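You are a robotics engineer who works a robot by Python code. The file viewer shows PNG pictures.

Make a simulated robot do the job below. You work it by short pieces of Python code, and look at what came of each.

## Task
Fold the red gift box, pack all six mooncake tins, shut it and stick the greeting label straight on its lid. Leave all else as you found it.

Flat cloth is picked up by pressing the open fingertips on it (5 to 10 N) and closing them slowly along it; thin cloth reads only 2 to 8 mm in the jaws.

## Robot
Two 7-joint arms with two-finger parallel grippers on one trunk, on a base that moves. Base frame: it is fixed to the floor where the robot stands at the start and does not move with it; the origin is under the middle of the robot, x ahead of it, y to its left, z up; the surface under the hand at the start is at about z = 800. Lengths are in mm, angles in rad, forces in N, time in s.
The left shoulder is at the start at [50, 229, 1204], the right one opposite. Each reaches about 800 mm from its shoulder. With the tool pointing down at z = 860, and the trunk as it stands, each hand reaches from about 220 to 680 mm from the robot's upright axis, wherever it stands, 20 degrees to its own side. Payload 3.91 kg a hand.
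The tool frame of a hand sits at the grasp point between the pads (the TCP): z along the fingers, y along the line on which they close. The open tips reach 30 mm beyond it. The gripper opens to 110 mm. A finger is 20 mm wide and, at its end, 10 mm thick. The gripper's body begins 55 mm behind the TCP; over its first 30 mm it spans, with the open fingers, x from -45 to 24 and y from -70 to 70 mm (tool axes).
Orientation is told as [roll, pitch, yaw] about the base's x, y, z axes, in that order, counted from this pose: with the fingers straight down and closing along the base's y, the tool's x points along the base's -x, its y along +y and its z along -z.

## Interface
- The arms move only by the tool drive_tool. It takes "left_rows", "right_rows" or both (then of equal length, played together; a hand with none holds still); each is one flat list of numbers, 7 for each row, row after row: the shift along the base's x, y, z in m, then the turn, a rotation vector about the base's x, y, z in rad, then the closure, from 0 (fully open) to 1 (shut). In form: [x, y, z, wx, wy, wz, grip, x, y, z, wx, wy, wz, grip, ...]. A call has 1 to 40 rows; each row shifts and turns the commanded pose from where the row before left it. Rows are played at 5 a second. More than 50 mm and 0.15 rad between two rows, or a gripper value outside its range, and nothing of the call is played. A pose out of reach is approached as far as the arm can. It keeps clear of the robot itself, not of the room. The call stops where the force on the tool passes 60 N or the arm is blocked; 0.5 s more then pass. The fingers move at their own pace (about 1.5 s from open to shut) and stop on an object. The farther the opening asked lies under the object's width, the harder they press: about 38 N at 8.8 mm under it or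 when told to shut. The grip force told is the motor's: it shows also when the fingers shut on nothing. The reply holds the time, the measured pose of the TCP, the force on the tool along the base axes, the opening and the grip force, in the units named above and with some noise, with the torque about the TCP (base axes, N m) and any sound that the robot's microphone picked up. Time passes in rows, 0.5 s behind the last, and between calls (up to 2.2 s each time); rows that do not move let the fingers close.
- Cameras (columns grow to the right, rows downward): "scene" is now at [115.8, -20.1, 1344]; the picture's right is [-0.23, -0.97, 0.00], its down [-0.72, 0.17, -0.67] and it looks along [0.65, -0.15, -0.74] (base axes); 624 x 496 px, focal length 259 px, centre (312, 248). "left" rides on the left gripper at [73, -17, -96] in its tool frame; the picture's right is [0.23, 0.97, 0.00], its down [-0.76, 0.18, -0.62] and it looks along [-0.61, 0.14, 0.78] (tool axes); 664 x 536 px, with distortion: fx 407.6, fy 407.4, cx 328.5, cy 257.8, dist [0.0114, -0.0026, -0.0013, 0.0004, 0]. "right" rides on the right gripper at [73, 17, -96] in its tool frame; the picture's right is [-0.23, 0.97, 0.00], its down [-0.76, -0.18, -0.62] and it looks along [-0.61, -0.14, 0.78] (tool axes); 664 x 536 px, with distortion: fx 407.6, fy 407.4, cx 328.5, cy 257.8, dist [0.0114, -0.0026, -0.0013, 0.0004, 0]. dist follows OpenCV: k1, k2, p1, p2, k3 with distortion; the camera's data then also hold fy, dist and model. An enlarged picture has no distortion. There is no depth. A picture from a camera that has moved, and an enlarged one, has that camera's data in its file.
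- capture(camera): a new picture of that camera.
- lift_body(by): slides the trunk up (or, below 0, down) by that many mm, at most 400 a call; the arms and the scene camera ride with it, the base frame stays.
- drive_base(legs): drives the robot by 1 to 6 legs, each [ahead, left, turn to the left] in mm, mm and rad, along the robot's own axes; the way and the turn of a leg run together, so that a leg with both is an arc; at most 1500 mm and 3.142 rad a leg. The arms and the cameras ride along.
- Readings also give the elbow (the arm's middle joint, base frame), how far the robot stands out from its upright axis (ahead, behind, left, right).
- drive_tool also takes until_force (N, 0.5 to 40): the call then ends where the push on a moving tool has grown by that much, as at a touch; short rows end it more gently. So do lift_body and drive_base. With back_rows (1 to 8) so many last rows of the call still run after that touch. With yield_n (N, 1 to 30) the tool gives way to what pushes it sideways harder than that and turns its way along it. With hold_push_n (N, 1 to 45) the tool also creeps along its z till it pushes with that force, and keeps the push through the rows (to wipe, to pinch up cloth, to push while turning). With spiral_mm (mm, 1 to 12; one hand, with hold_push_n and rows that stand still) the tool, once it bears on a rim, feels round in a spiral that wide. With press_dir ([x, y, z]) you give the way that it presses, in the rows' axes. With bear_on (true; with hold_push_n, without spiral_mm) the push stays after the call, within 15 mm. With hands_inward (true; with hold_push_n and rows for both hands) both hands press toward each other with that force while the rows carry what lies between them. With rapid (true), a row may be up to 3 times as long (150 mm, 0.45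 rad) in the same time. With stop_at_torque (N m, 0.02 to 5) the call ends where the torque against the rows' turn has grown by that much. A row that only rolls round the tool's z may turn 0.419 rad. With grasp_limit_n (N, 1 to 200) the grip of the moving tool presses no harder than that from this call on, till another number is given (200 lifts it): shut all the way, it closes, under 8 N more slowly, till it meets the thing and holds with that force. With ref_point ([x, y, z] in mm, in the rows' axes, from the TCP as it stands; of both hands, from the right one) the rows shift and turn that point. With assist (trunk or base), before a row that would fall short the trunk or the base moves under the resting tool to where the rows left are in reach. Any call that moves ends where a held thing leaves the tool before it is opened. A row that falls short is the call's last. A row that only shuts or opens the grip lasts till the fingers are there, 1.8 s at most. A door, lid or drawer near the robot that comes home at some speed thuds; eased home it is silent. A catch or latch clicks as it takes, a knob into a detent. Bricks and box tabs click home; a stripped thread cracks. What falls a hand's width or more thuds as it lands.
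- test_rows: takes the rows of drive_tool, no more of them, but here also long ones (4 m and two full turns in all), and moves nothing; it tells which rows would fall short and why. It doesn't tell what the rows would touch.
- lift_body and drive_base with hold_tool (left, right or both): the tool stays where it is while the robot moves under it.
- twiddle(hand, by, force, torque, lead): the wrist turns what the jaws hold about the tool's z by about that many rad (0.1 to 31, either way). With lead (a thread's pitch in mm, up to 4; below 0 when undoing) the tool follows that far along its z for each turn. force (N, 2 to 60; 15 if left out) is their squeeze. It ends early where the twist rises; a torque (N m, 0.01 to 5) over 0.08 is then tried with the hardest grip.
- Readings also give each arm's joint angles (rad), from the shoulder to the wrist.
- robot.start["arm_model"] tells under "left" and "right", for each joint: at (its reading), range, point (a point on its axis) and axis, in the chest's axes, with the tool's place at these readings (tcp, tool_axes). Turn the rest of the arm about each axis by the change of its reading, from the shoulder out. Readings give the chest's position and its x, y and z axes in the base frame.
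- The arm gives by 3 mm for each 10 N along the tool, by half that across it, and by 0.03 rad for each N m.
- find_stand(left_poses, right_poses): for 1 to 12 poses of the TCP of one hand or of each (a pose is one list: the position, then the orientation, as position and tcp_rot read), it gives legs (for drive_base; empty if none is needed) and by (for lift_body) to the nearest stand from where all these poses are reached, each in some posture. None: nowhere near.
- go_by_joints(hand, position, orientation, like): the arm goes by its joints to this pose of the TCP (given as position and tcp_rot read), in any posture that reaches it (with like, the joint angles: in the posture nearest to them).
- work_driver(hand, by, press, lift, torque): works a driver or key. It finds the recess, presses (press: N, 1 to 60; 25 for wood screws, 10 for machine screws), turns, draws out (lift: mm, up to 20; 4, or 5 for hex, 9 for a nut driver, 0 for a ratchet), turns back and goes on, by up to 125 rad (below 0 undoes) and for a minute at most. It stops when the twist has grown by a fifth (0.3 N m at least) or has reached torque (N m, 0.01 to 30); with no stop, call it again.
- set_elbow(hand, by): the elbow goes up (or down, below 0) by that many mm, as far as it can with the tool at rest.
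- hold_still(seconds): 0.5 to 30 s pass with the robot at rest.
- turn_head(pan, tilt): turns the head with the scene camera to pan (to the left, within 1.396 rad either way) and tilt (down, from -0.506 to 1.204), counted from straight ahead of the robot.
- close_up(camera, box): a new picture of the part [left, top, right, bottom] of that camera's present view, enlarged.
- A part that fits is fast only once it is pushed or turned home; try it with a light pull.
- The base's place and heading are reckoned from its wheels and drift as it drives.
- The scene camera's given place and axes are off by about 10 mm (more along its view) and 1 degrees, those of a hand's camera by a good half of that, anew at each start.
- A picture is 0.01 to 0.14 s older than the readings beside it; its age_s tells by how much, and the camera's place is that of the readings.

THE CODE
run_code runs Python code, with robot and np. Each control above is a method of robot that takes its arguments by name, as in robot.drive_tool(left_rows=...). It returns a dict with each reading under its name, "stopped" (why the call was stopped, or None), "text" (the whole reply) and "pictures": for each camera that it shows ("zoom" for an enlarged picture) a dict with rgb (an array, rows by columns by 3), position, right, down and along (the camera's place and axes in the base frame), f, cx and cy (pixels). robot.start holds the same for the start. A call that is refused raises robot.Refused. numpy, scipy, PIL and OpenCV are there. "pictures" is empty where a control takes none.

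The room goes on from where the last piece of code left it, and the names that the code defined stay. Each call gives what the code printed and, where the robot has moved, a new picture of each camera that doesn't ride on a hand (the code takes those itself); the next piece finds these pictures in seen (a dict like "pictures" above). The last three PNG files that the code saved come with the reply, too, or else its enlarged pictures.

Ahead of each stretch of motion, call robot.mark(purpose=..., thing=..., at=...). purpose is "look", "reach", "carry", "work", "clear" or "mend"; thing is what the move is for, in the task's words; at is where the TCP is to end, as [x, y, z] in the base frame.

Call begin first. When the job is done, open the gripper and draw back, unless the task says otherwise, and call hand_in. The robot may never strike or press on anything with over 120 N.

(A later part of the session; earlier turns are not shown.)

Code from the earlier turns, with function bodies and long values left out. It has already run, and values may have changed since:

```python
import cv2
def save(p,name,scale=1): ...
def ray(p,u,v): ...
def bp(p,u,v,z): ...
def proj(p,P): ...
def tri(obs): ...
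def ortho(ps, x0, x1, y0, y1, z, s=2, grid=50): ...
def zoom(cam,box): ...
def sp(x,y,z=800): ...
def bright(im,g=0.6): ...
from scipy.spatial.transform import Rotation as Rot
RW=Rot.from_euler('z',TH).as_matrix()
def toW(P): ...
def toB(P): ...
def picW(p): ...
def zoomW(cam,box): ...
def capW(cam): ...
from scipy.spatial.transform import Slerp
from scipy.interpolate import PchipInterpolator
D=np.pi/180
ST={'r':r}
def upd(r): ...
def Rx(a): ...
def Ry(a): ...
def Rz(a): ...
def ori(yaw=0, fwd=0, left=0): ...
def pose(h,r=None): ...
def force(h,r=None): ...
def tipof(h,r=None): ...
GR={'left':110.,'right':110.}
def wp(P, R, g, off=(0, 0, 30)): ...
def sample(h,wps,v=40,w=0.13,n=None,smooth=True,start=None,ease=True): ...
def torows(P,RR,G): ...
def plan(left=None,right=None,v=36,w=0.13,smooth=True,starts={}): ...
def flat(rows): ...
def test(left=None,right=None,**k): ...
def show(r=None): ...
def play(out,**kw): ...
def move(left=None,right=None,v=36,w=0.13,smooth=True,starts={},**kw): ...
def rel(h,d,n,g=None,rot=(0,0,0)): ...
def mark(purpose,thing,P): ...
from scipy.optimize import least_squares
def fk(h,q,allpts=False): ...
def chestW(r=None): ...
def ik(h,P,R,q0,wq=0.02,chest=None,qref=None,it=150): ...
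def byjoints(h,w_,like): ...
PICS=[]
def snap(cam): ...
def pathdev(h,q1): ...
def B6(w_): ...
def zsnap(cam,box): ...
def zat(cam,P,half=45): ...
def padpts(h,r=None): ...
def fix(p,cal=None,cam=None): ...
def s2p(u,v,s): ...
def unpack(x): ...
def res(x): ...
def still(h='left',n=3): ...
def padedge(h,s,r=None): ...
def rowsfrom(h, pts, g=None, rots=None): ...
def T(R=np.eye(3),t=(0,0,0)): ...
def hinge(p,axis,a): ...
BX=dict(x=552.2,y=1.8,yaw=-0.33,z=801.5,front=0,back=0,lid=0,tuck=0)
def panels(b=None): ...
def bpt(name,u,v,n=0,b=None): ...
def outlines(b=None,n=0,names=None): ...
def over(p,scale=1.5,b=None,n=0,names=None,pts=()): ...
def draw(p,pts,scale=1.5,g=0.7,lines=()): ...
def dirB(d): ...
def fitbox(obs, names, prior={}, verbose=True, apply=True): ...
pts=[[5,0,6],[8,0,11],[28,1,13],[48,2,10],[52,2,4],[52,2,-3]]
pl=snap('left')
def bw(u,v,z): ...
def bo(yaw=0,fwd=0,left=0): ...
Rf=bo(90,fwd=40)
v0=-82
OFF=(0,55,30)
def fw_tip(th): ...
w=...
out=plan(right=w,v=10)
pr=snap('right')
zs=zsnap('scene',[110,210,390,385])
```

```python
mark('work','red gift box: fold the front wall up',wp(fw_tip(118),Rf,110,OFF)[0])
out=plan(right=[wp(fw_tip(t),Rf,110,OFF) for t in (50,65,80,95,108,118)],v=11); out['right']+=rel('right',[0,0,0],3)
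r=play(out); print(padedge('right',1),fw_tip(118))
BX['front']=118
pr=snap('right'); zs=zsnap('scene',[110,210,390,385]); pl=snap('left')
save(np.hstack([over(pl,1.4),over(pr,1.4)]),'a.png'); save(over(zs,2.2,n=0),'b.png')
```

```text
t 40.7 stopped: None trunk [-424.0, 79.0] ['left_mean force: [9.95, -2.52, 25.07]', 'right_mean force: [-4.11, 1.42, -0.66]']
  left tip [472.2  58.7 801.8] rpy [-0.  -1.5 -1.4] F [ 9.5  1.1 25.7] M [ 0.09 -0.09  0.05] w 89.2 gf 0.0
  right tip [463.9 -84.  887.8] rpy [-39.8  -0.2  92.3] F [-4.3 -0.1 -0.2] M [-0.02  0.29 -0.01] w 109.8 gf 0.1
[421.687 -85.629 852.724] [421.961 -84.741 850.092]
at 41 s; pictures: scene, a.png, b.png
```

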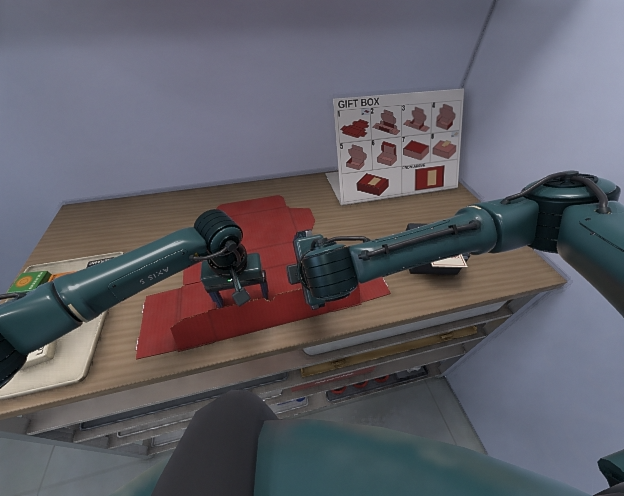

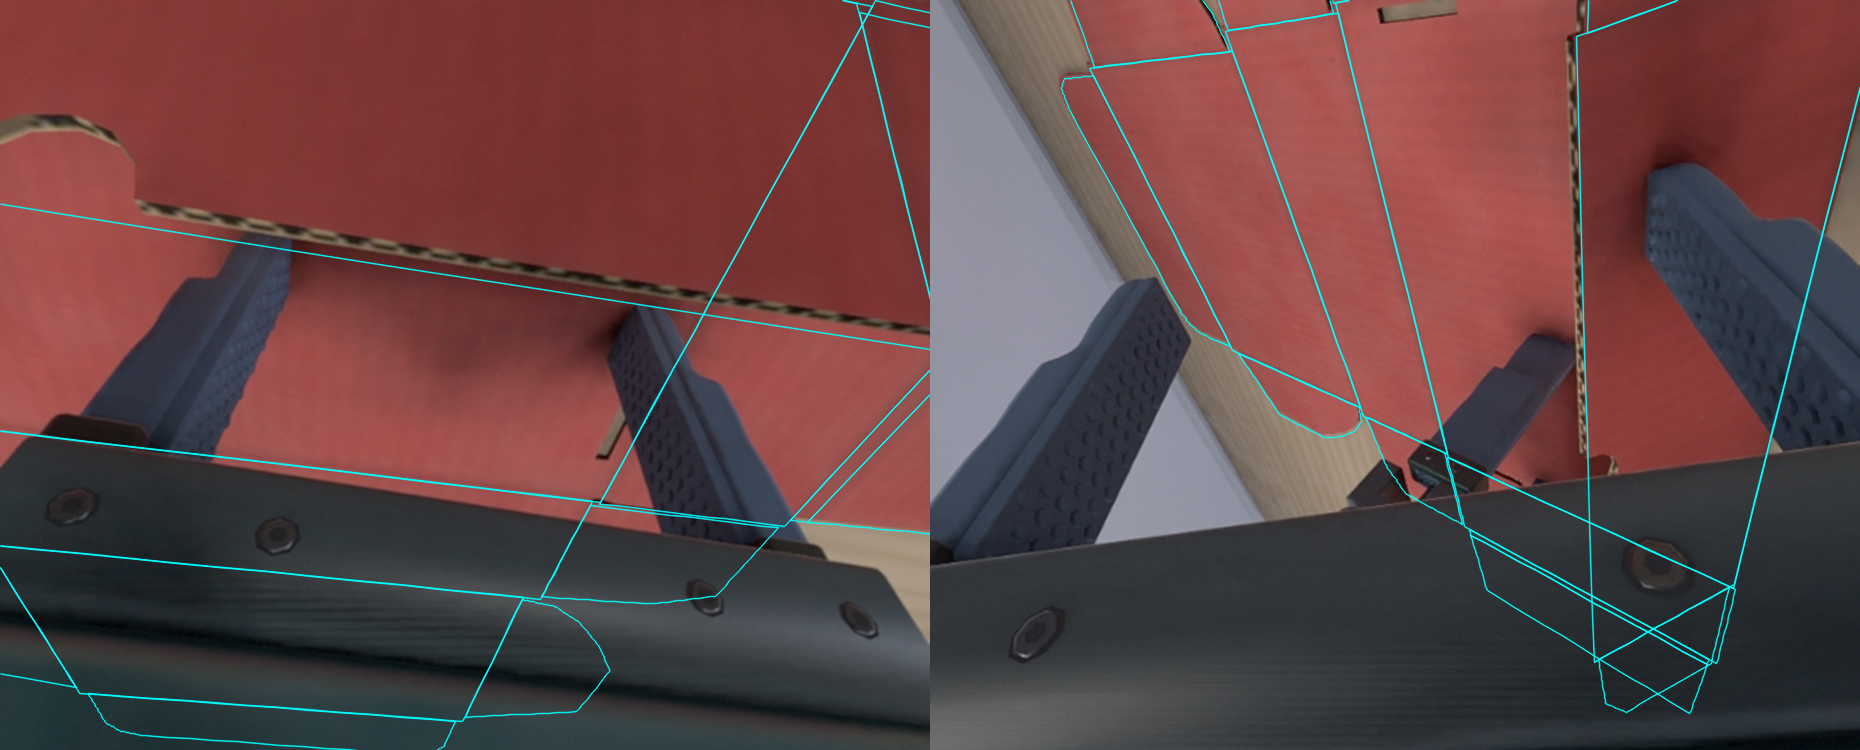

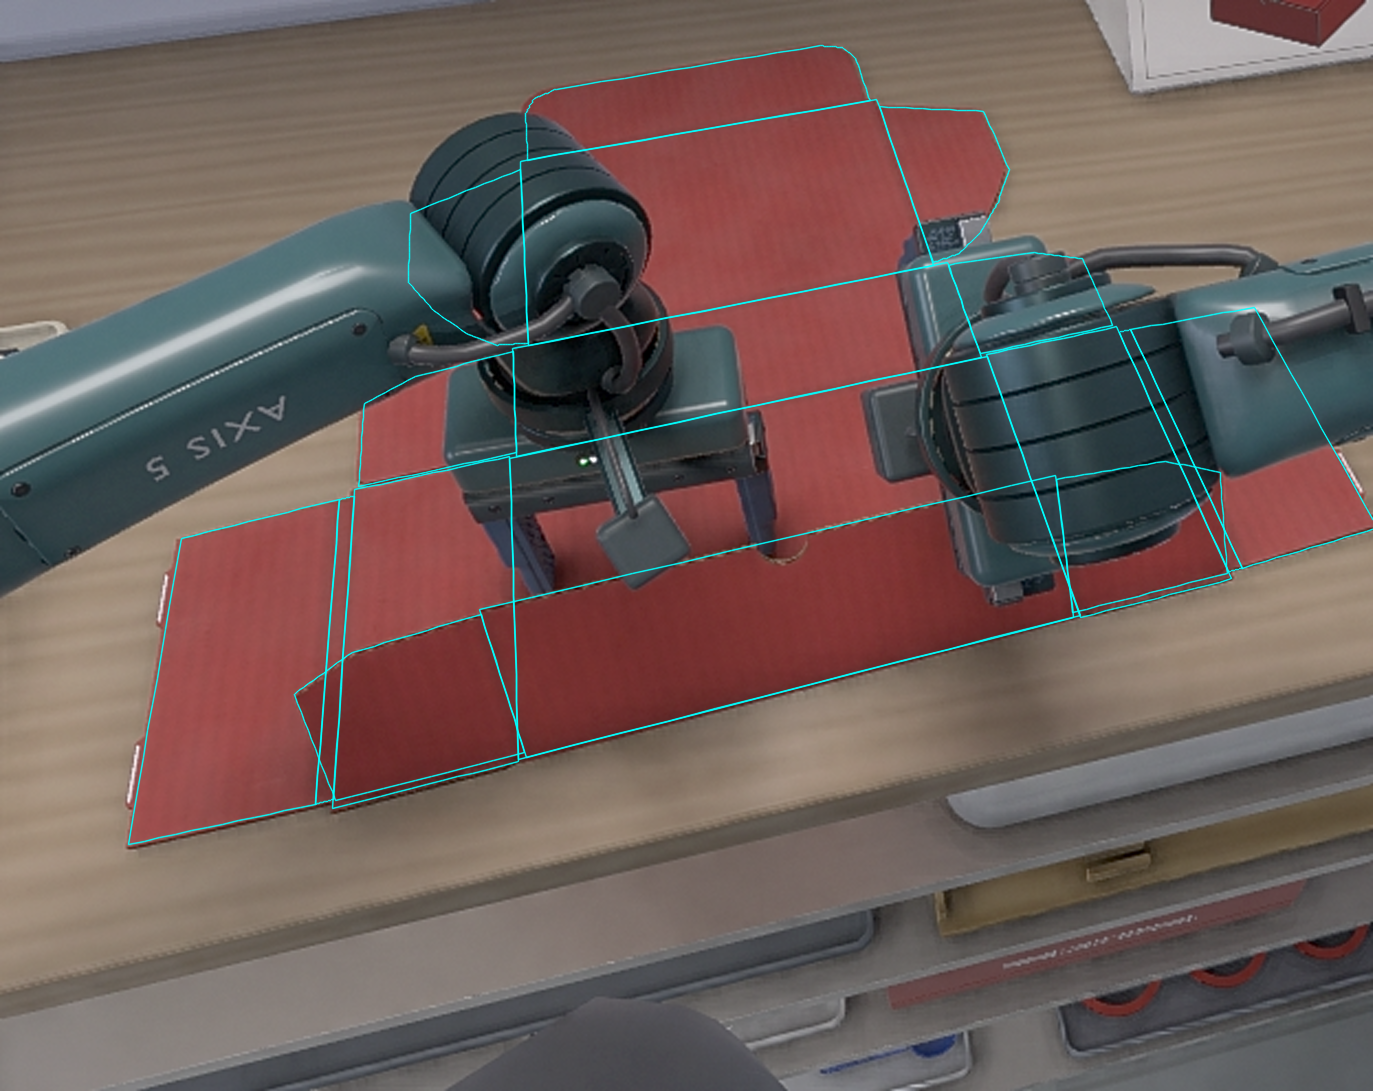

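```python
mark('work','red gift box: ease off the front wall',wp(fw_tip(80),Rf,110,OFF)[0])
out=plan(right=[wp(fw_tip(t),Rf,110,OFF) for t in (100,80)],v=11); out['right']+=rel('right',[0,0,0],2)
r=play(out); print(padedge('right',1),fw_tip(80))
BX['front']=90
pr=snap('right'); zs=zsnap('scene',[110,210,390,385]); pl=snap('left')
save(np.hstack([over(pl,1.4),over(pr,1.4)]),'a.png'); save(over(zs,2.2,n=0),'b.png')
```

```text
t 42.0 stopped: None trunk [-424.0, 79.0] ['left_mean force: [9.44, -2.48, 25.63]', 'right_mean force: [-1.42, 1.16, -0.35]']
  left tip [472.2  58.7 801.8] rpy [ 0.  -1.4 -1.4] F [ 9.3  0.2 27.2] M [ 0.09 -0.05  0.03] w 89.2 gf 0.0
  right tip [430.4 -85.2 889.3] rpy [-40.4  -0.1  91.8] F [-1.   1.3 -0.4] M [ 0.05  0.11 -0.03] w 109.8 gf 0.0
[388.586 -86.501 853.675] [386.226 -85.996 855.755]
at 42 s; pictures: scene, a.png, b.png
```

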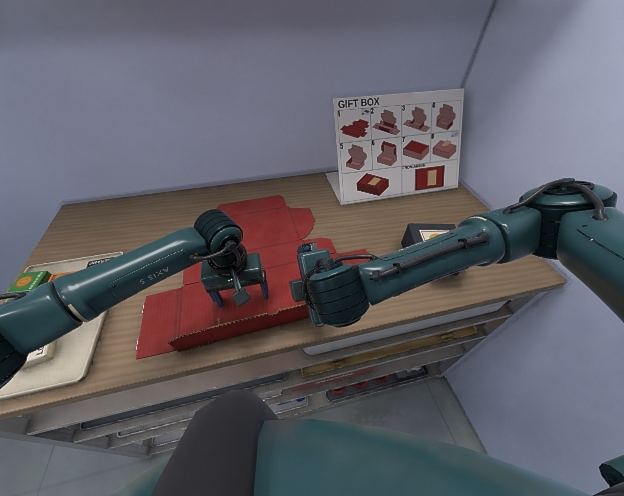

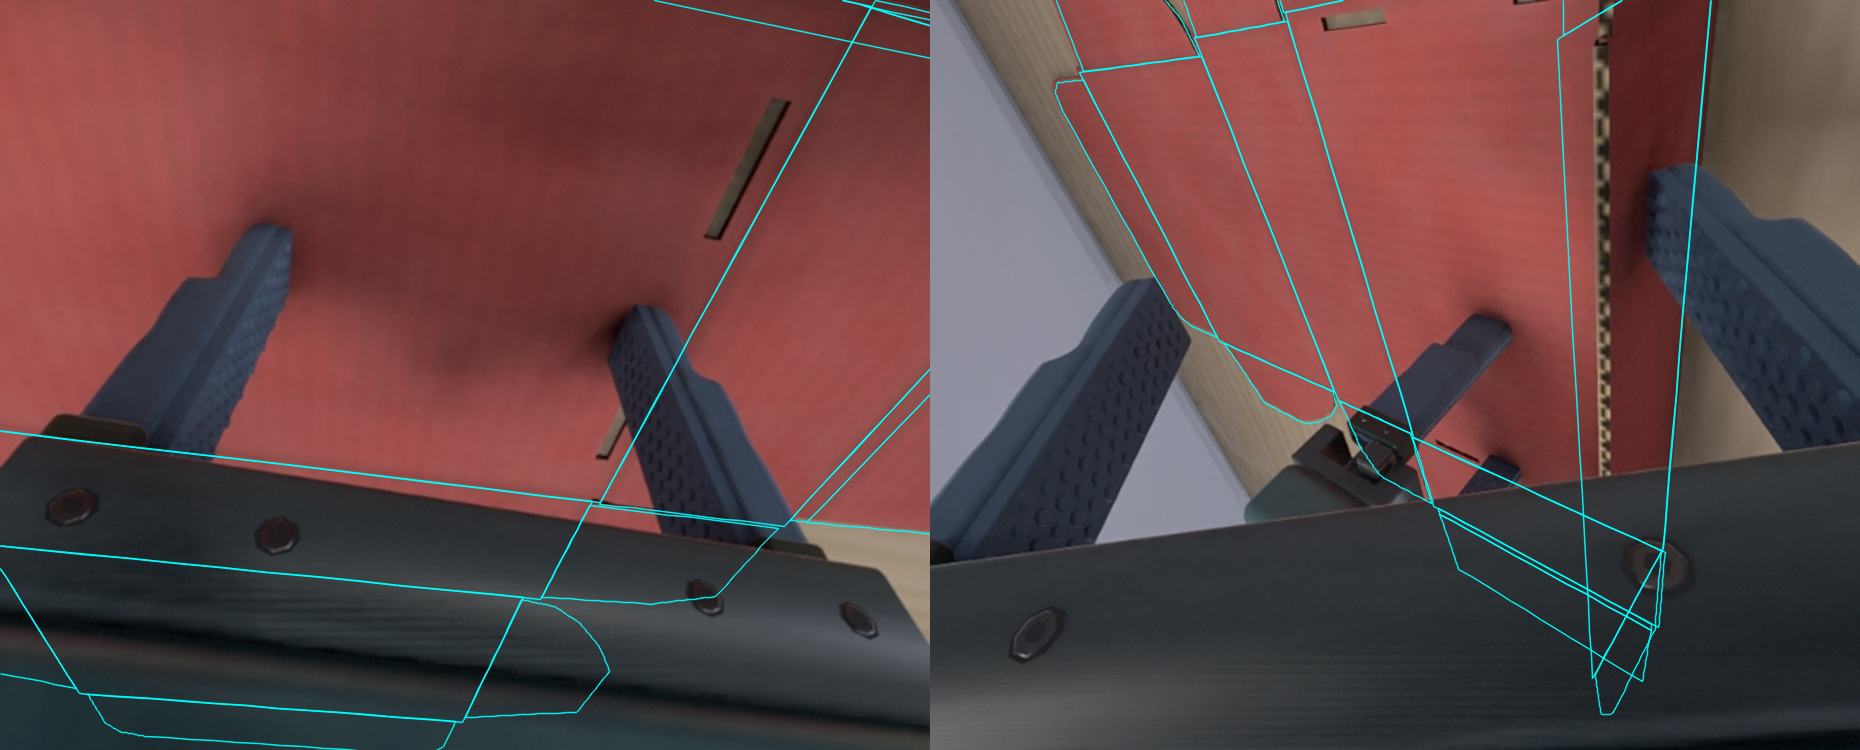

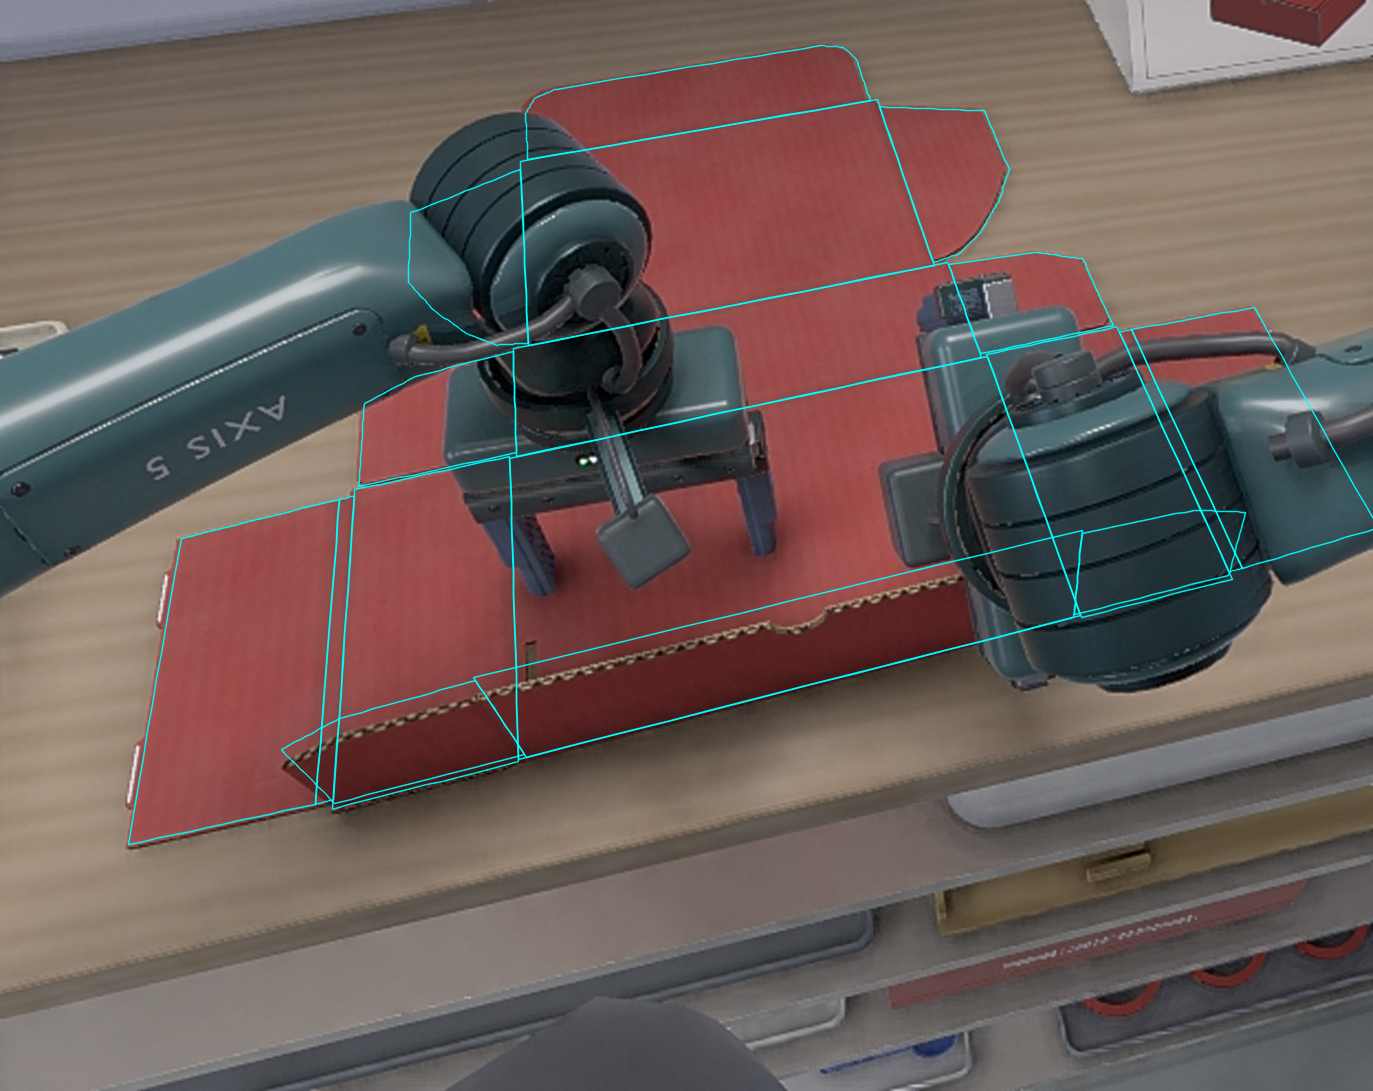

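```python
def fw_tip2(th,rad=55.6):
    d=1.5+max(0,9*np.sin((th-140)*D)); c,s=np.cos(th*D),np.sin(th*D)
    return bw(-78.9-rad*c-d*s,v0,801.5+rad*s-d*c)
def Mfront(r=None):
    r=r or ST['r']; F=np.array(r['right_mean force'])@RW; p=padedge('right',1,r)-bw(-78.9,v0,801.5)
    return np.round(np.degrees(np.arctan2(p[2],-p[0])),1), np.round(np.cross(p,F)[1]/1000,3), np.round(F,2)
mark('work','red gift box: crease the front wall',wp(fw_tip2(157),Rf,110,OFF)[0])
out=plan(right=[wp(fw_tip2(t),Rf,110,OFF) for t in (100,118,135,148,157)],v=12); out['right']+=rel('right',[0,0,0],4)
r=play(out); print(Mfront()); BX['front']=157
pl=snap('left'); zs=zsnap('scene',[110,210,390,385]); a=over(zs,1.5)
mark('work','red gift box: ease off the front wall',wp(fw_tip2(90),Rf,110,OFF)[0])
out=plan(right=[wp(fw_tip2(t),Rf,110,OFF) for t in (140,120,105,90)],v=12); out['right']+=rel('right',[0,0,0],4)
r=play(out); print(Mfront()); BX['front']=90
pr=snap('right'); zs=zsnap('scene',[110,210,390,385])
save(np.hstack([a,over(zs,1.5)]),'b.png'); save(over(pr,1.4),'a.png')
```

```text
t 44.1 stopped: None trunk [-424.0, 79.0] ['left_mean force: [11.41, -3.19, 24.17]', 'right_mean force: [-10.86, 0.54, 15.38]']
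  left tip [472.1  58.7 801.8] rpy [ 0.1 -1.7 -1.4] F [11.1 -0.1 24.5] M [ 0.06 -0.11  0.04] w 89.2 gf 0.1
  right tip [483.8 -80.5 868.7] rpy [-38.8   0.   91.9] F [-8.8 -3.4 12.7] M [-0.19  0.93  0.04] w 109.6 gf 0.0
(np.float64(144.0), np.float64(-1.04), array([-10.47,  -2.94,  15.38]))
t 47.2 stopped: None trunk [-424.0, 79.0] ['left_mean force: [9.12, -2.25, 25.25]', 'right_mean force: [-0.96, 0.61, 0.52]']
  left tip [472.   58.6 801.8] rpy [-0.1 -1.4 -1.3] F [ 9.7  0.7 24.9] M [ 0.03 -0.07  0.08] w 89.2 gf 0.1
  right tip [439.5 -85.1 886.6] rpy [-41.2  -0.   92.2] F [-1.  -0.4  0.8] M [-0.02  0.08  0.03] w 109.9 gf 0.0
(np.float64(92.8), np.float64(-0.055), array([-1.1 ,  0.27,  0.52]))
at 47 s; pictures: scene, b.png, a.png
```

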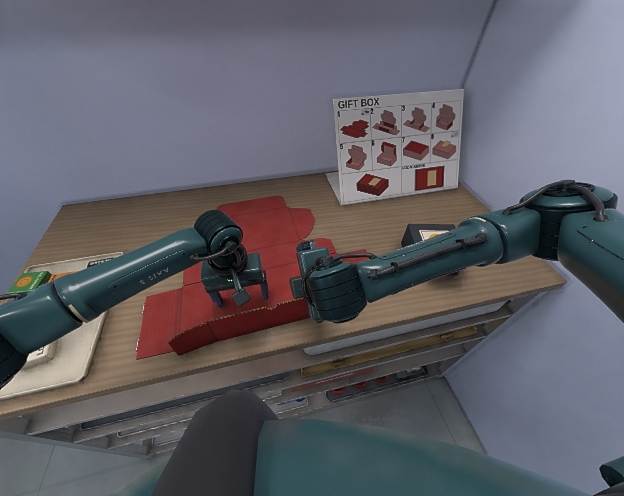

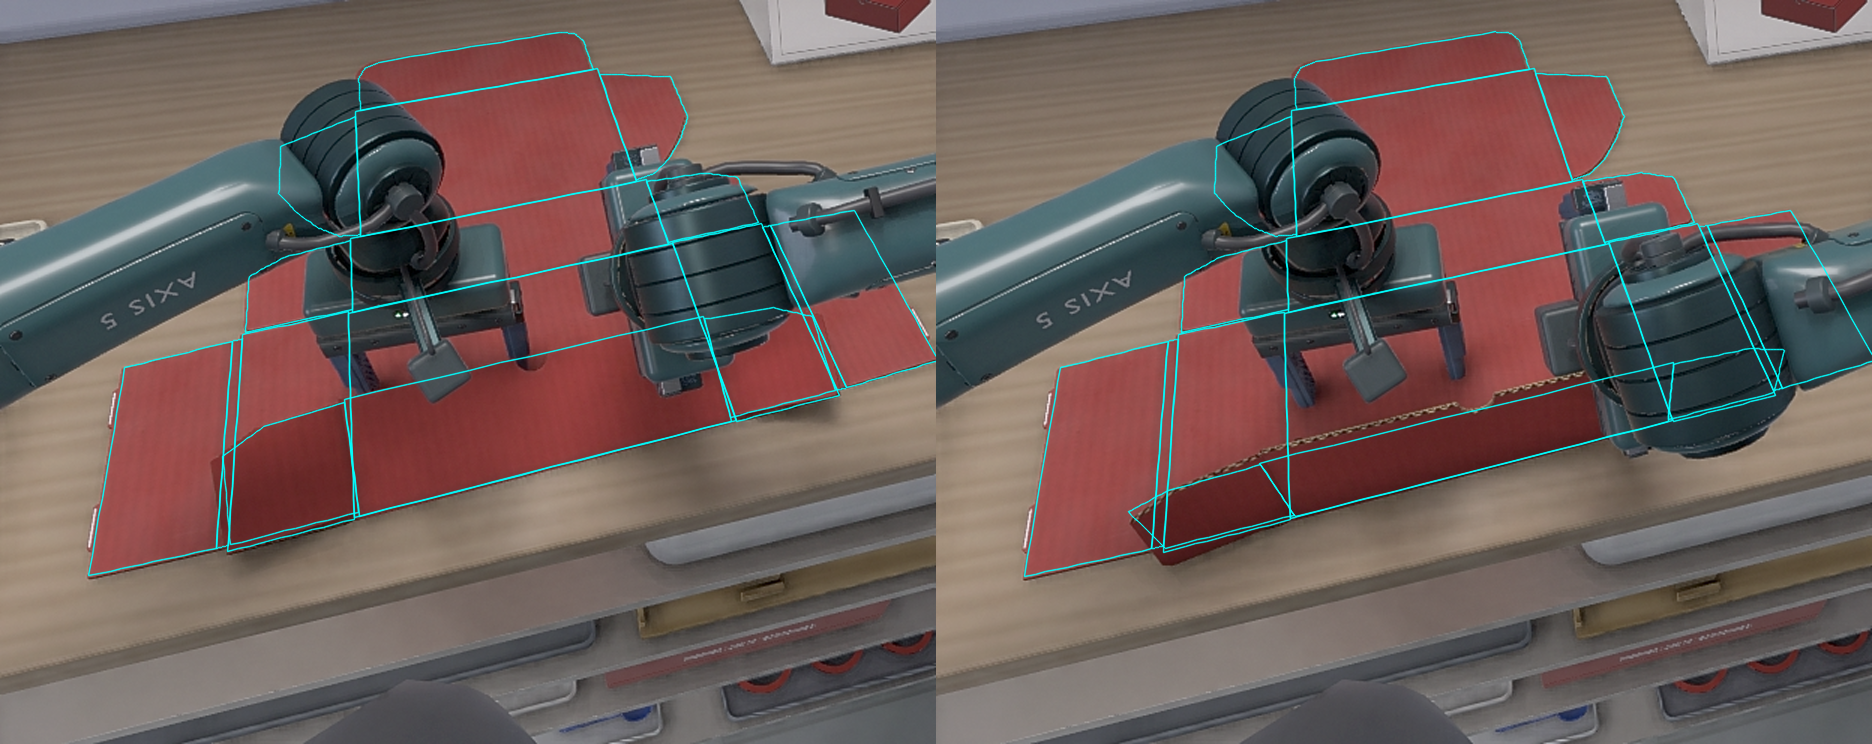

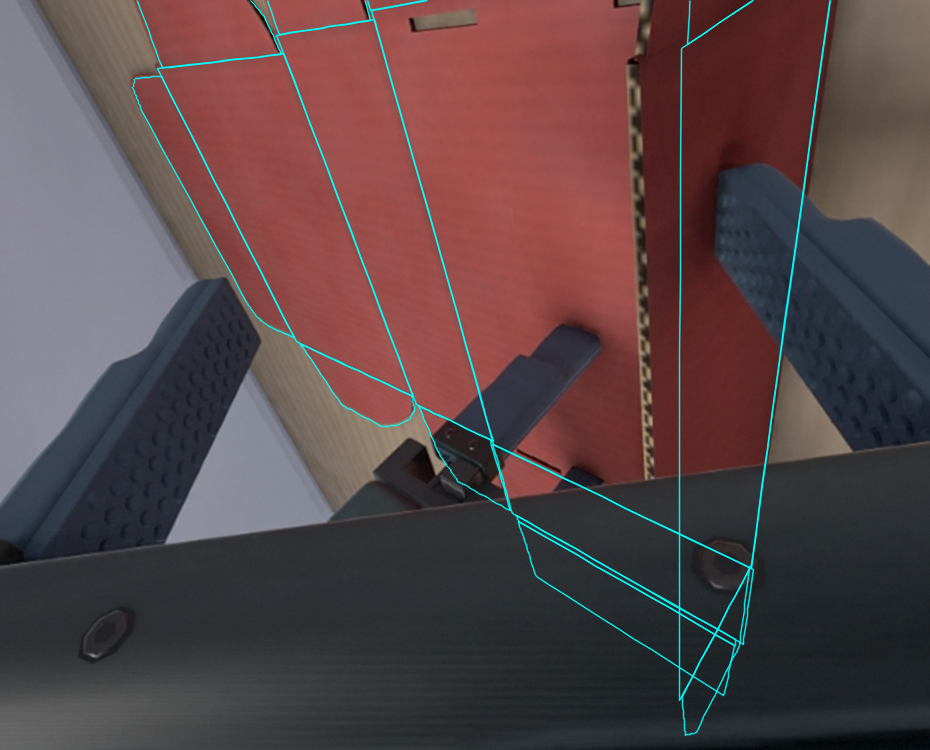

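```python
z1=zat('scene',bw(-80,160,830),32); z2=zsnap('right',[380,0,620,190]); z3=zat('scene',bw(-80,-160,830),40)
zs157=[p for p in PICS if p['cam']=='scene'][-5]
save(np.hstack([bright(z1['rgb']),bright(z3['rgb'])]),'a.png',1.5); save(bright(z2['rgb']),'b.png',1.3); save(bright(pl['rgb']),'c.png',1.3)
```

```text
at 47 s; pictures: a.png, b.png, c.png
```

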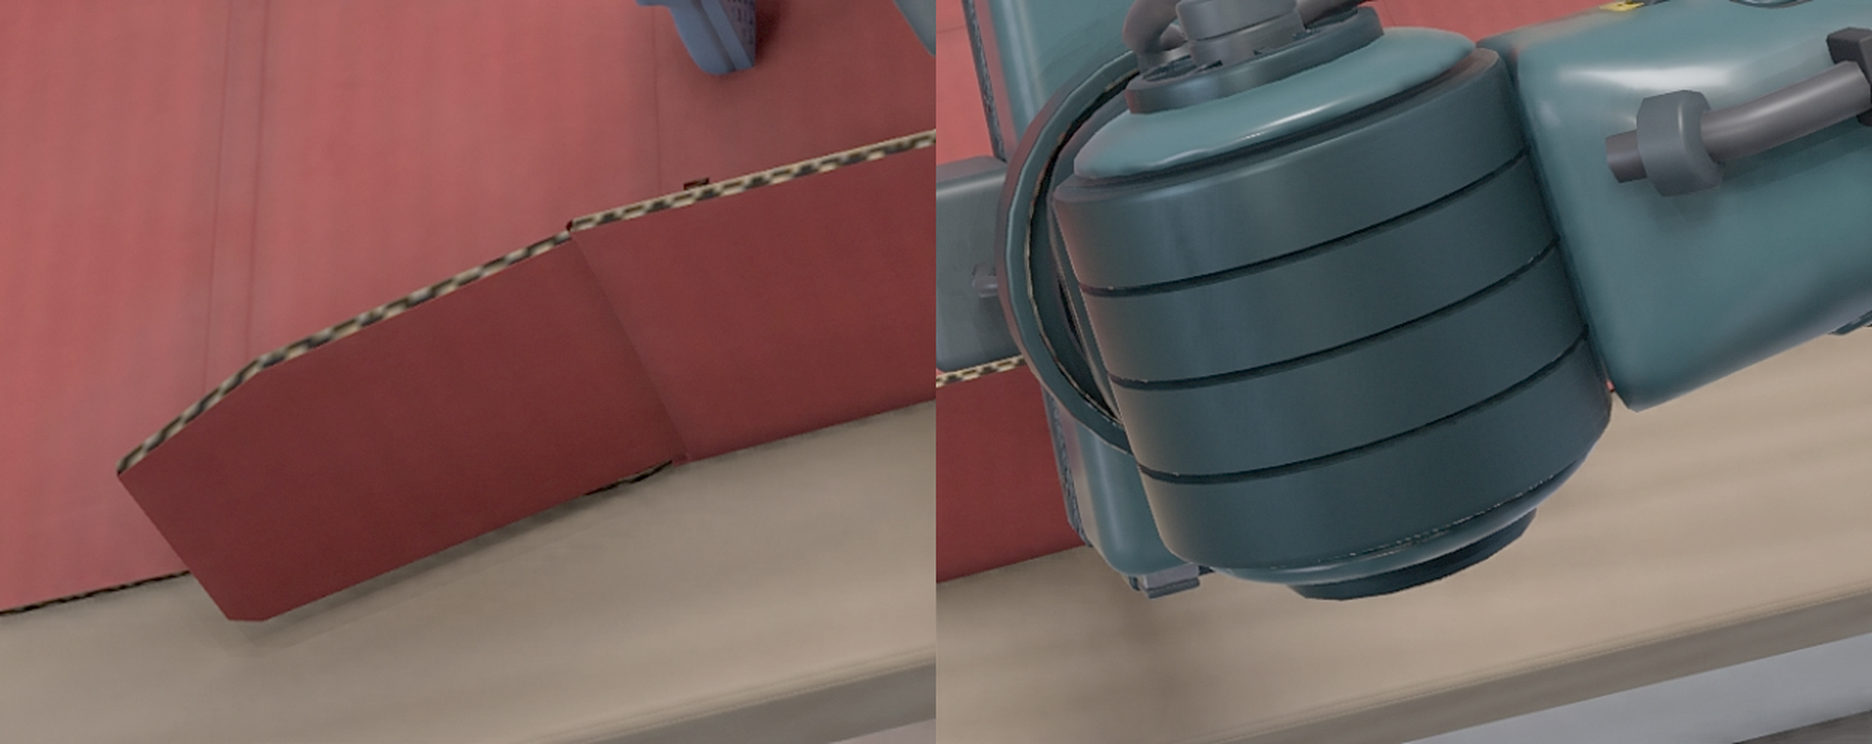

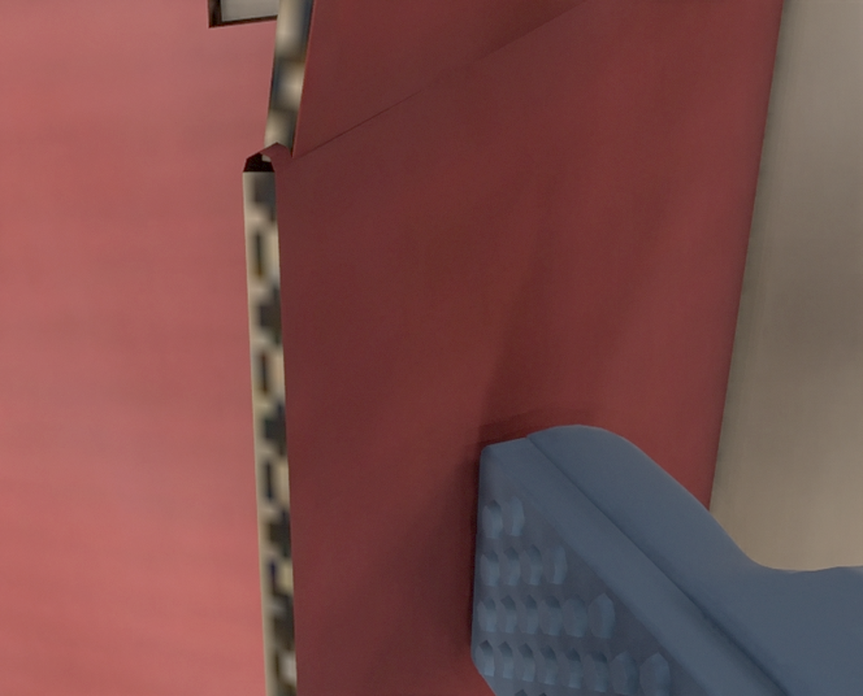

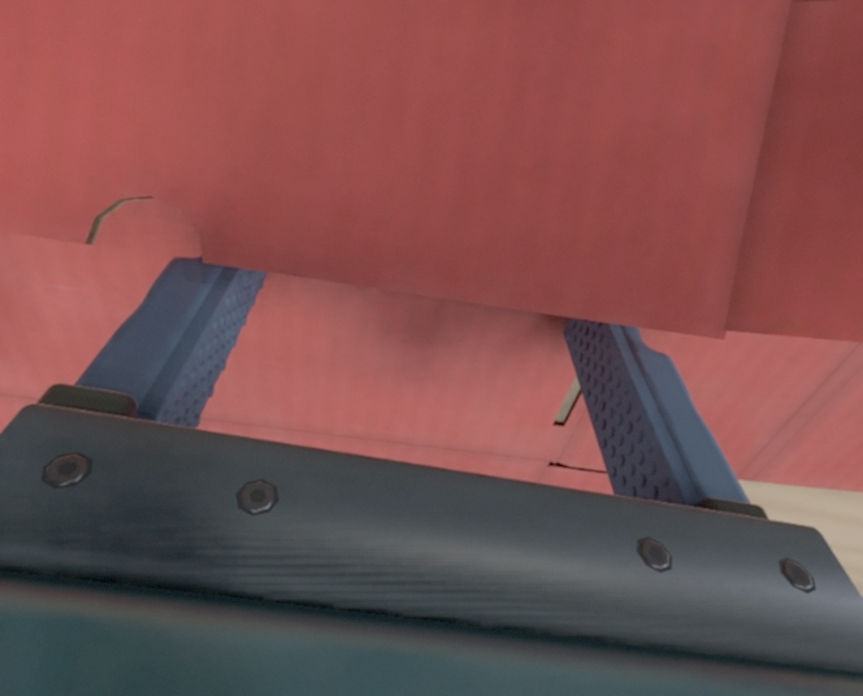

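```python
from matplotlib.path import Path as MPath
_cache={}
def panel_samples(k,pl,step=5):
    if k not in _cache:
        pl=np.array(pl,float); pts=[]
        for a,b in zip(pl,np.roll(pl,-1,0)):
            n=max(1,int(np.linalg.norm(b-a)/3)); pts+=[a+(b-a)*i/n for i in range(n)]
        g=np.array([(x,y) for x in np.arange(pl[:,0].min(),pl[:,0].max(),step) for y in np.arange(pl[:,1].min(),pl[:,1].max(),step)])
        pts=np.vstack([pts,g[MPath(pl).contains_points(g)]]); _cache[k]=np.c_[pts,np.zeros(len(pts)),np.ones(len(pts))]
    return _cache[k]
def hand_boxes(h,w):
    s=-1 if h=='left' else 1; w=max(w,0)/2
    B={'body':([-24,-70,-112],[24,70,-55]),'sidebox':([-45,-30,-108],[-24,30,-55]),'cam':([60,s*19-21,-128],[102,s*19+21,-86]),'stalk':([24,s*12-14,-150],[85,s*12+14,-115]),'wrist':([-40,-40,-235],[40,40,-112])}
    for sg,n in((1,'+'),(-1,'-')):
        a,b=sorted([sg*w,sg*(w+10)]); B['tip'+n]=([-10,a,5],[10,b,30])
        a,b=sorted([sg*w,sg*(w+16)]); B['fin'+n]=([-10.5,a,-55],[10.5,b,5])
    return B
def clear(h,w_,b=None,thr=8,skip=(),table=True):
    P,R,g=w_; out=[]; B=hand_boxes(h,g)
    for k,(M,pl) in panels(b).items():
        if k in skip: continue
        X=((panel_samples(k,pl)@M.T)[:,:3]-P)@R
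        for n,(lo,hi) in B.items():
            q=np.maximum(np.array(lo)-X,X-np.array(hi)); d=(np.linalg.norm(np.maximum(q,0),axis=1)+np.minimum(q.max(1),0)).min()-1
            if d<thr: out.append((n,k,round(float(d),1)))
    if table:
        for n,(lo,hi) in B.items():
            c=np.array([[x,y,z] for x in(lo[0],hi[0]) for y in(lo[1],hi[1]) for z in np.linspace(lo[2],hi[2],6)])@R.T+P
            d=np.where(c[:,0]>342,c[:,2]-800,np.hypot(342-c[:,0],np.maximum(c[:,2]-800,0))).min()
            if d<thr: out.append((n,'table',round(float(d),1)))
    return out
def bst(**k): b=dict(BX); b.update(k); return b
BX.update(front=95,efL=-9,efR=-9)
# lid push with the closed left fingers
bt=bst(x=395,y=0,yaw=0,front=80)
RL=ori(0,fwd=15,left=-45)
def rod_touch(h,R,base,direc,b,target,gap=0.0,g=0):
    # slide the tip from 'base' along 'direc' till the fingers just touch the target panels
    lo,hi=-40,60
    def dist(s):
        c=[x[2] for x in clear(h,wp(base+direc*s,R,g),b,thr=200,skip=[k for k in panels(b) if k not in target],table=False) if x[0][:3] in('tip','fin')]
        return min(c)
    for s in np.arange(hi,lo,-2.0):
        if dist(s)<=gap: break
    a,bb=s,s+2
    for _ in range(4):
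        m=(a+bb)/2
        if dist(m)<=gap: a=m
        else: bb=m
    return base+direc*(a+bb)/2
for th in (11,25,45,70,90,110,130,143):
    b=dict(bt); b['back']=th; M=panels(b)['dL'][0]; n=M[:3,2]
    vt=np.interp(th,[11,45,90],[171,165,155]); rr=np.interp(th,[11,60],[160,170])
    P=rod_touch('left',RL,(M@np.array([79+rr,vt,0,1]))[:3],-n,b,['dL','lid'])
    w_=wp(P,RL,0); q,e,er,el=ik('left',w_[0],w_[1],ST['r']['left_joint angles'])
    print(th,np.round(P),clear('left',w_,b,thr=15),np.round(q,2),round(e,1),np.round(el))
```

```text
Traceback (most recent call last):
  File "code36", line 2, in <module>
    from matplotlib.path import Path as MPath
ModuleNotFoundError: No module named 'matplotlib'
at 47 s; pictures: none, as the robot has not moved
```

```python
_cache={}
def panel_samples(k,pl,step=5):
    if k not in _cache:
        pl=np.array(pl,float); pts=[]
        for a,b in zip(pl,np.roll(pl,-1,0)):
            n=max(1,int(np.linalg.norm(b-a)/3)); pts+=[a+(b-a)*i/n for i in range(n)]
        g=[(x,y) for x in np.arange(pl[:,0].min(),pl[:,0].max(),step) for y in np.arange(pl[:,1].min(),pl[:,1].max(),step) if cv2.pointPolygonTest(pl.astype(np.float32),(float(x),float(y)),False)>=0]
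        pts=np.array(pts+g); _cache[k]=np.c_[pts,np.zeros(len(pts)),np.ones(len(pts))]
    return _cache[k]
def hand_boxes(h,w):
    s=-1 if h=='left' else 1; w=max(w,0)/2
    B={'body':([-24,-70,-112],[24,70,-55]),'sidebox':([-45,-30,-108],[-24,30,-55]),'cam':([60,s*19-21,-128],[102,s*19+21,-86]),'stalk':([24,s*12-14,-150],[85,s*12+14,-115]),'wrist':([-40,-40,-235],[40,40,-112])}
    for sg,n in((1,'+'),(-1,'-')):
        a,b=sorted([sg*w,sg*(w+10)]); B['tip'+n]=([-10,a,5],[10,b,30])
        a,b=sorted([sg*w,sg*(w+16)]); B['fin'+n]=([-10.5,a,-55],[10.5,b,5])
    return B
def clear(h,w_,b=None,thr=8,skip=(),table=True,parts=None):
    P,R,g=w_; out=[]; B=hand_boxes(h,g)
    if parts: B={k:v for k,v in B.items() if k[:3] in parts}
    for k,(M,pl) in panels(b).items():
        if k in skip: continue
        X=((panel_samples(k,pl)@M.T)[:,:3]-P)@R
        for n,(lo,hi) in B.items():
            q=np.maximum(np.array(lo)-X,X-np.array(hi)); d=(np.linalg.norm(np.maximum(q,0),axis=1)+np.minimum(q.max(1),0)).min()-1
            if d<thr: out.append((n,k,round(float(d),1)))
    if table:
        for n,(lo,hi) in B.items():
            c=np.array([[x,y,z] for x in(lo[0],hi[0]) for y in(lo[1],hi[1]) for z in np.linspace(lo[2],hi[2],6)])@R.T+P
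            d=np.where(c[:,0]>342,c[:,2]-800,np.hypot(342-c[:,0],np.maximum(c[:,2]-800,0))).min()
            if d<thr: out.append((n,'table',round(float(d),1)))
    return out
def bst(**k): b=dict(BX); b.update(k); return b
BX.update(front=95,efL=-9,efR=-9)
bt=bst(x=395,y=0,yaw=0,front=80)
RL=ori(0,fwd=15,left=-45)
def rod_touch(h,R,base,direc,b,target,gap=0.0,g=0,hi=40):
    sk=[k for k in panels(b) if k not in target]
    dist=lambda s: min(x[2] for x in clear(h,wp(base+direc*s,R,g),b,thr=500,skip=sk,table=False,parts=('tip','fin')))
    for s in np.arange(hi,-40,-2.0):
        if dist(s)<=gap: break
    a,bb=s,s+2
    for _ in range(4):
        m=(a+bb)/2
        if dist(m)<=gap: a=m
        else: bb=m
    return base+direc*(a+bb)/2
def lidpush(th,b0):
    b=dict(b0); b['back']=th; M=panels(b)['dL'][0]; n=M[:3,2]
    vt=np.interp(th,[11,45,90],[171,165,155]); rr=np.interp(th,[11,60],[160,170])
    return rod_touch('left',RL,(M@np.array([79+rr,vt,0,1]))[:3],-n,b,['dL','lid']),b
for th in (11,25,45,70,90,110,130,143):
    P,b=lidpush(th,bt)
    w_=wp(P,RL,0); q,e,er,el=ik('left',w_[0],w_[1],ST['r']['left_joint angles'])
    print(th,np.round(P),clear('left',w_,b,thr=15),np.round(q,2),round(e,1),np.round(el))
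```

```text
11 [637. 171. 802.] [('tip-', 'dL', 5.8), ('fin-', 'dL', 0.0), ('body', 'table', 6.6), ('tip+', 'table', -6.5), ('fin+', 'table', 6.3), ('tip-', 'table', 0.6)] [ 0.89  0.35 -0.68  0.6  -1.57  1.12 -2.98] 0.2 [ 289.  323. 1032.]
25 [636. 169. 839.] [('tip-', 'dL', 7.2), ('fin-', 'dL', 0.1)] [ 0.89  0.42 -0.71  0.78 -1.57  1.14 -2.98] 0.1 [ 283.  343. 1036.]
45 [618. 165. 894.] [('tip+', 'dL', 14.5), ('fin+', 'dL', 13.0), ('tip-', 'dL', 8.7), ('fin-', 'dL', 0.0)] [ 0.95  0.61 -0.93  1.08 -1.42  1.08 -2.91] 0.0 [ 271.  392. 1061.]
70 [563. 159. 950.] [('tip+', 'dL', 11.3), ('fin+', 'dL', 8.7), ('tip-', 'dL', 9.0), ('fin-', 'dL', 0.0)] [ 0.91  0.8  -0.9   1.49 -1.46  1.07 -2.64] 0.0 [ 236.  440. 1076.]
90 [495. 155. 972.] [('tip+', 'dL', 3.6), ('fin+', 'dL', 1.2), ('tip-', 'dL', 3.6), ('fin-', 'dL', 0.0)] [ 0.83  0.99 -0.88  1.83 -1.48  1.   -2.46] 0.0 [ 194.  478. 1090.]
110 [428. 155. 966.] [('tip+', 'dL', 0.1), ('fin+', 'dL', 0.4), ('tip-', 'dL', 2.6), ('fin-', 'dL', 2.0)] [ 0.73  1.17 -0.9   2.08 -1.5   0.87 -2.37] 0.0 [ 149.  507. 1111.]
130 [375. 155. 941.] [('tip+', 'dL', 0.1), ('fin+', 'dL', 5.5), ('tip-', 'dL', 4.3), ('fin-', 'dL', 9.9)] [ 0.62  1.31 -0.97  2.24 -1.57  0.7  -2.34] 0.0 [ 115.  523. 1132.]
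143 [346. 155. 914.] [('tip+', 'dL', 0.0), ('fin+', 'dL', 7.7), ('tip-', 'dL', 5.0), ('fin-', 'dL', 14.0)] [ 0.56  1.36 -1.05  2.29 -1.66  0.58 -2.33] 0.0 [ 101.  528. 1140.]
at 47 s; pictures: none, as the robot has not moved
```

```python
def fwp(th,rad,d,v): 
    c,s=np.cos(th*D),np.sin(th*D); return bw(-78.9-rad*c-d*s,v,801.5+rad*s-d*c)
v0=-78
w=[wp(fwp(86,48,2,v0),bo(90,fwd=24),70,(0,35,30)),wp(fwp(85,38,0,v0),bo(90,fwd=5),14)]
print([clear('right',x,bst(front=83)) for x in w]); test(right=w)
mark('reach','red gift box: front wall as a handle',w[-1][0])
out=plan(right=w,v=14); out['right']+=rel('right',[0,0,0],1,g=0)+rel('right',[0,0,0],2,g=0)
r=play(out)
BX['front']=85
pr=snap('right'); save(over(pr,1.3),'a.png')
```

```text
[[('tip+', 'front', -0.7), ('fin+', 'front', 5.8)], [('tip+', 'front', 3.8), ('fin+', 'front', 3.5), ('tip-', 'front', 7.3)]]
6 rows: every row is in reach
t 49.7 stopped: None trunk [-424.0, 79.0] ['left_mean force: [9.13, -2.03, 25.51]', 'right_mean force: [-3.46, 1.54, -0.07]']
  left tip [471.8  58.6 801.8] rpy [-0.1 -1.4 -1.3] F [ 8.8  0.8 25.7] M [ 0.08 -0.07  0.05] w 89.2 gf 0.0
  right tip [392.3 -81.6 837.9] rpy [-4.8 -0.1 92.3] F [-3.2 -0.1 -0.1] M [-0.01  0.19  0.  ] w 2.4 gf 37.9
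at 50 s; pictures: scene, a.png
```

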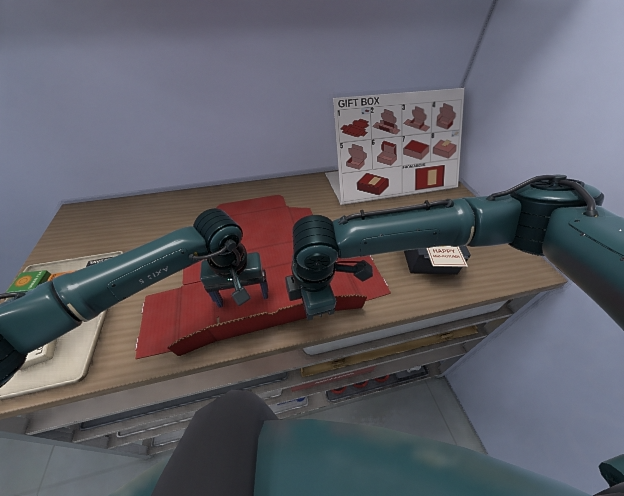

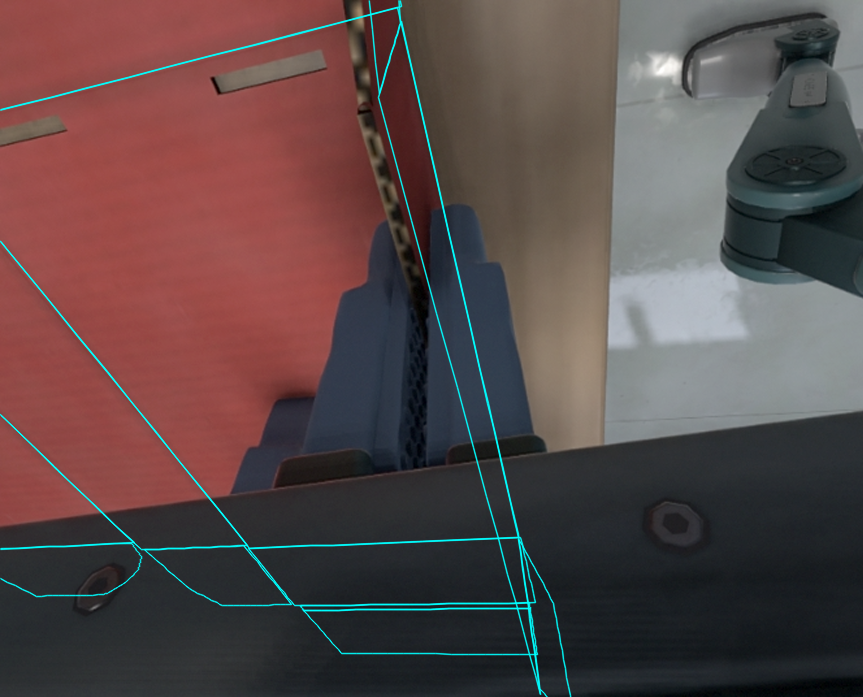

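```python
import inspect
_p0=panels
def panels(b=None):
    b=b or BX; bb=dict(b); bb.update(x=0,y=0,z=0,yaw=0); P=_p0(bb)
    M=T(Rz(b['yaw'])@Rx(b.get('roll',0))@Ry(b.get('pitch',0)),(b['x'],b['y'],b['z']))
    return {k:(M@m,pl) for k,(m,pl) in P.items()}
BX.update(roll=0,pitch=0)
def kf(h,keys,start=None):
    # keys: [(row, waypoint)...] -> sampled poses, one per row
    p0,R_=start if start is not None else pose(h)
    t=[0]+[k for k,_ in keys]; ps=[p0]+[w[0] for _,w in keys]; Rs=[R_]+[w[1] for _,w in keys]; gs=[GR[h]]+[w[2] for _,w in keys]
    tt=np.arange(t[-1]+1)
    P=PchipInterpolator(t,np.array(ps))(tt) if len(t)>2 else np.stack([np.interp(tt,t,np.array(ps)[:,k]) for k in range(3)],1)
    return P,Slerp(t,Rot.from_matrix(np.array(Rs)))(tt).as_matrix(),np.interp(tt,t,gs)
def testrows(out):
    N=len(next(iter(out.values())))
    for h,x in out.items():
        a=np.array(x); print(h,N,'rows; max step',np.round(np.linalg.norm(a[:,:3],axis=1).max()*1000,1),np.round(np.linalg.norm(a[:,3:6],axis=1).max(),3))
    t=robot.test_rows(**{h+'_rows':flat(x[:40]) for h,x in out.items()}); print(t['text'])
def rodori(spin,fwd,left): 
    R=ori(0,fwd,left); return Rot.from_rotvec(-R[:,2]*spin*D).as_matrix()@R
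RL=rodori(14,15,-45)
PR0,RR0=pose('right'); cr0=bw(-78.9,-78,801.5)
def rpose(cr,dyaw,roll):
    Q=Rx(roll)@Rz(dyaw); return (np.array(cr)+Q@(PR0-cr0),Q@RR0,0)
cr1=np.array([395-78.9,-78,801.5]); dy=-BX['yaw']
def bfrom(cr,yaw,roll,pitch):
    c=np.array(cr)-Rz(yaw)@Rx(roll)@Ry(pitch)@np.array([-78.9,-78,0]); return bst(x=c[0],y=c[1],z=c[2],yaw=yaw,roll=roll,pitch=pitch,front=85-pitch)
blift=bfrom(cr1+[0,0,38],0,9,3.5)
tfin=np.array([633,162,811.]); tpre=tfin-RL[:,2]*62
KR=[(2,(PR0,RR0,0)),(8,rpose(cr1+[0,0,3],dy,0)),(13,rpose(cr1+[0,0,38],dy,9))]
KL=[(2,wp([478,60,832],ori(0),85)),(6,wp([525,135,915],rodori(6,6,-18),40)),(10,wp([595,212,890],rodori(12,13,-38),0)),(13,wp(tpre,RL,0))]
sR=kf('right',KR); sL=kf('left',KL)
for i in range(0,14):
    s=np.clip((i-2)/6,0,1); s2=np.clip((i-8)/5,0,1)
    b=bfrom(cr0+(cr1-cr0)*s+[0,0,38*s2],BX['yaw']*(1-s),9*s2,3.5*s2)
    print(i,clear('left',(sL[0][i],sL[1][i],sL[2][i]),b,thr=14))
print('final',clear('left',wp(tfin,RL,0),blift,thr=20), bpt('dL',235,175,0,blift), bpt('tuck',372,-90,0,blift), bpt('iR',73,-273,0,blift))
out={'left':torows(*sL),'right':torows(*sR)}; testrows(out)
testrows({'left':torows(*kf('left',KL+[(17,wp(tfin,RL,0))]))})
```

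```text
0 [('tip+', 'base', -1.0), ('tip-', 'base', -0.8), ('tip+', 'oL', 6.7), ('tip+', 'table', 1.5), ('tip-', 'table', 1.6)]
1 [('tip+', 'base', 13.3), ('tip-', 'base', 13.4)]
2 []
3 []
4 []
5 []
6 []
7 []
8 []
9 []
10 []
11 []
12 []
13 []
final [('fin-', 'dL', 7.4), ('body', 'table', 17.8), ('tip+', 'table', 3.6), ('fin+', 'table', 16.3), ('tip-', 'table', 10.9)] [629.415 174.883 860.151] [766.159 -85.546 810.435] [ 467.717 -269.149  799.836]
left 13 rows; max step 37.6 0.1
right 13 rows; max step 19.2 0.031
every row is in reach
left 17 rows; max step 37.6 0.1
every row is in reach
at 50 s; pictures: scene
```

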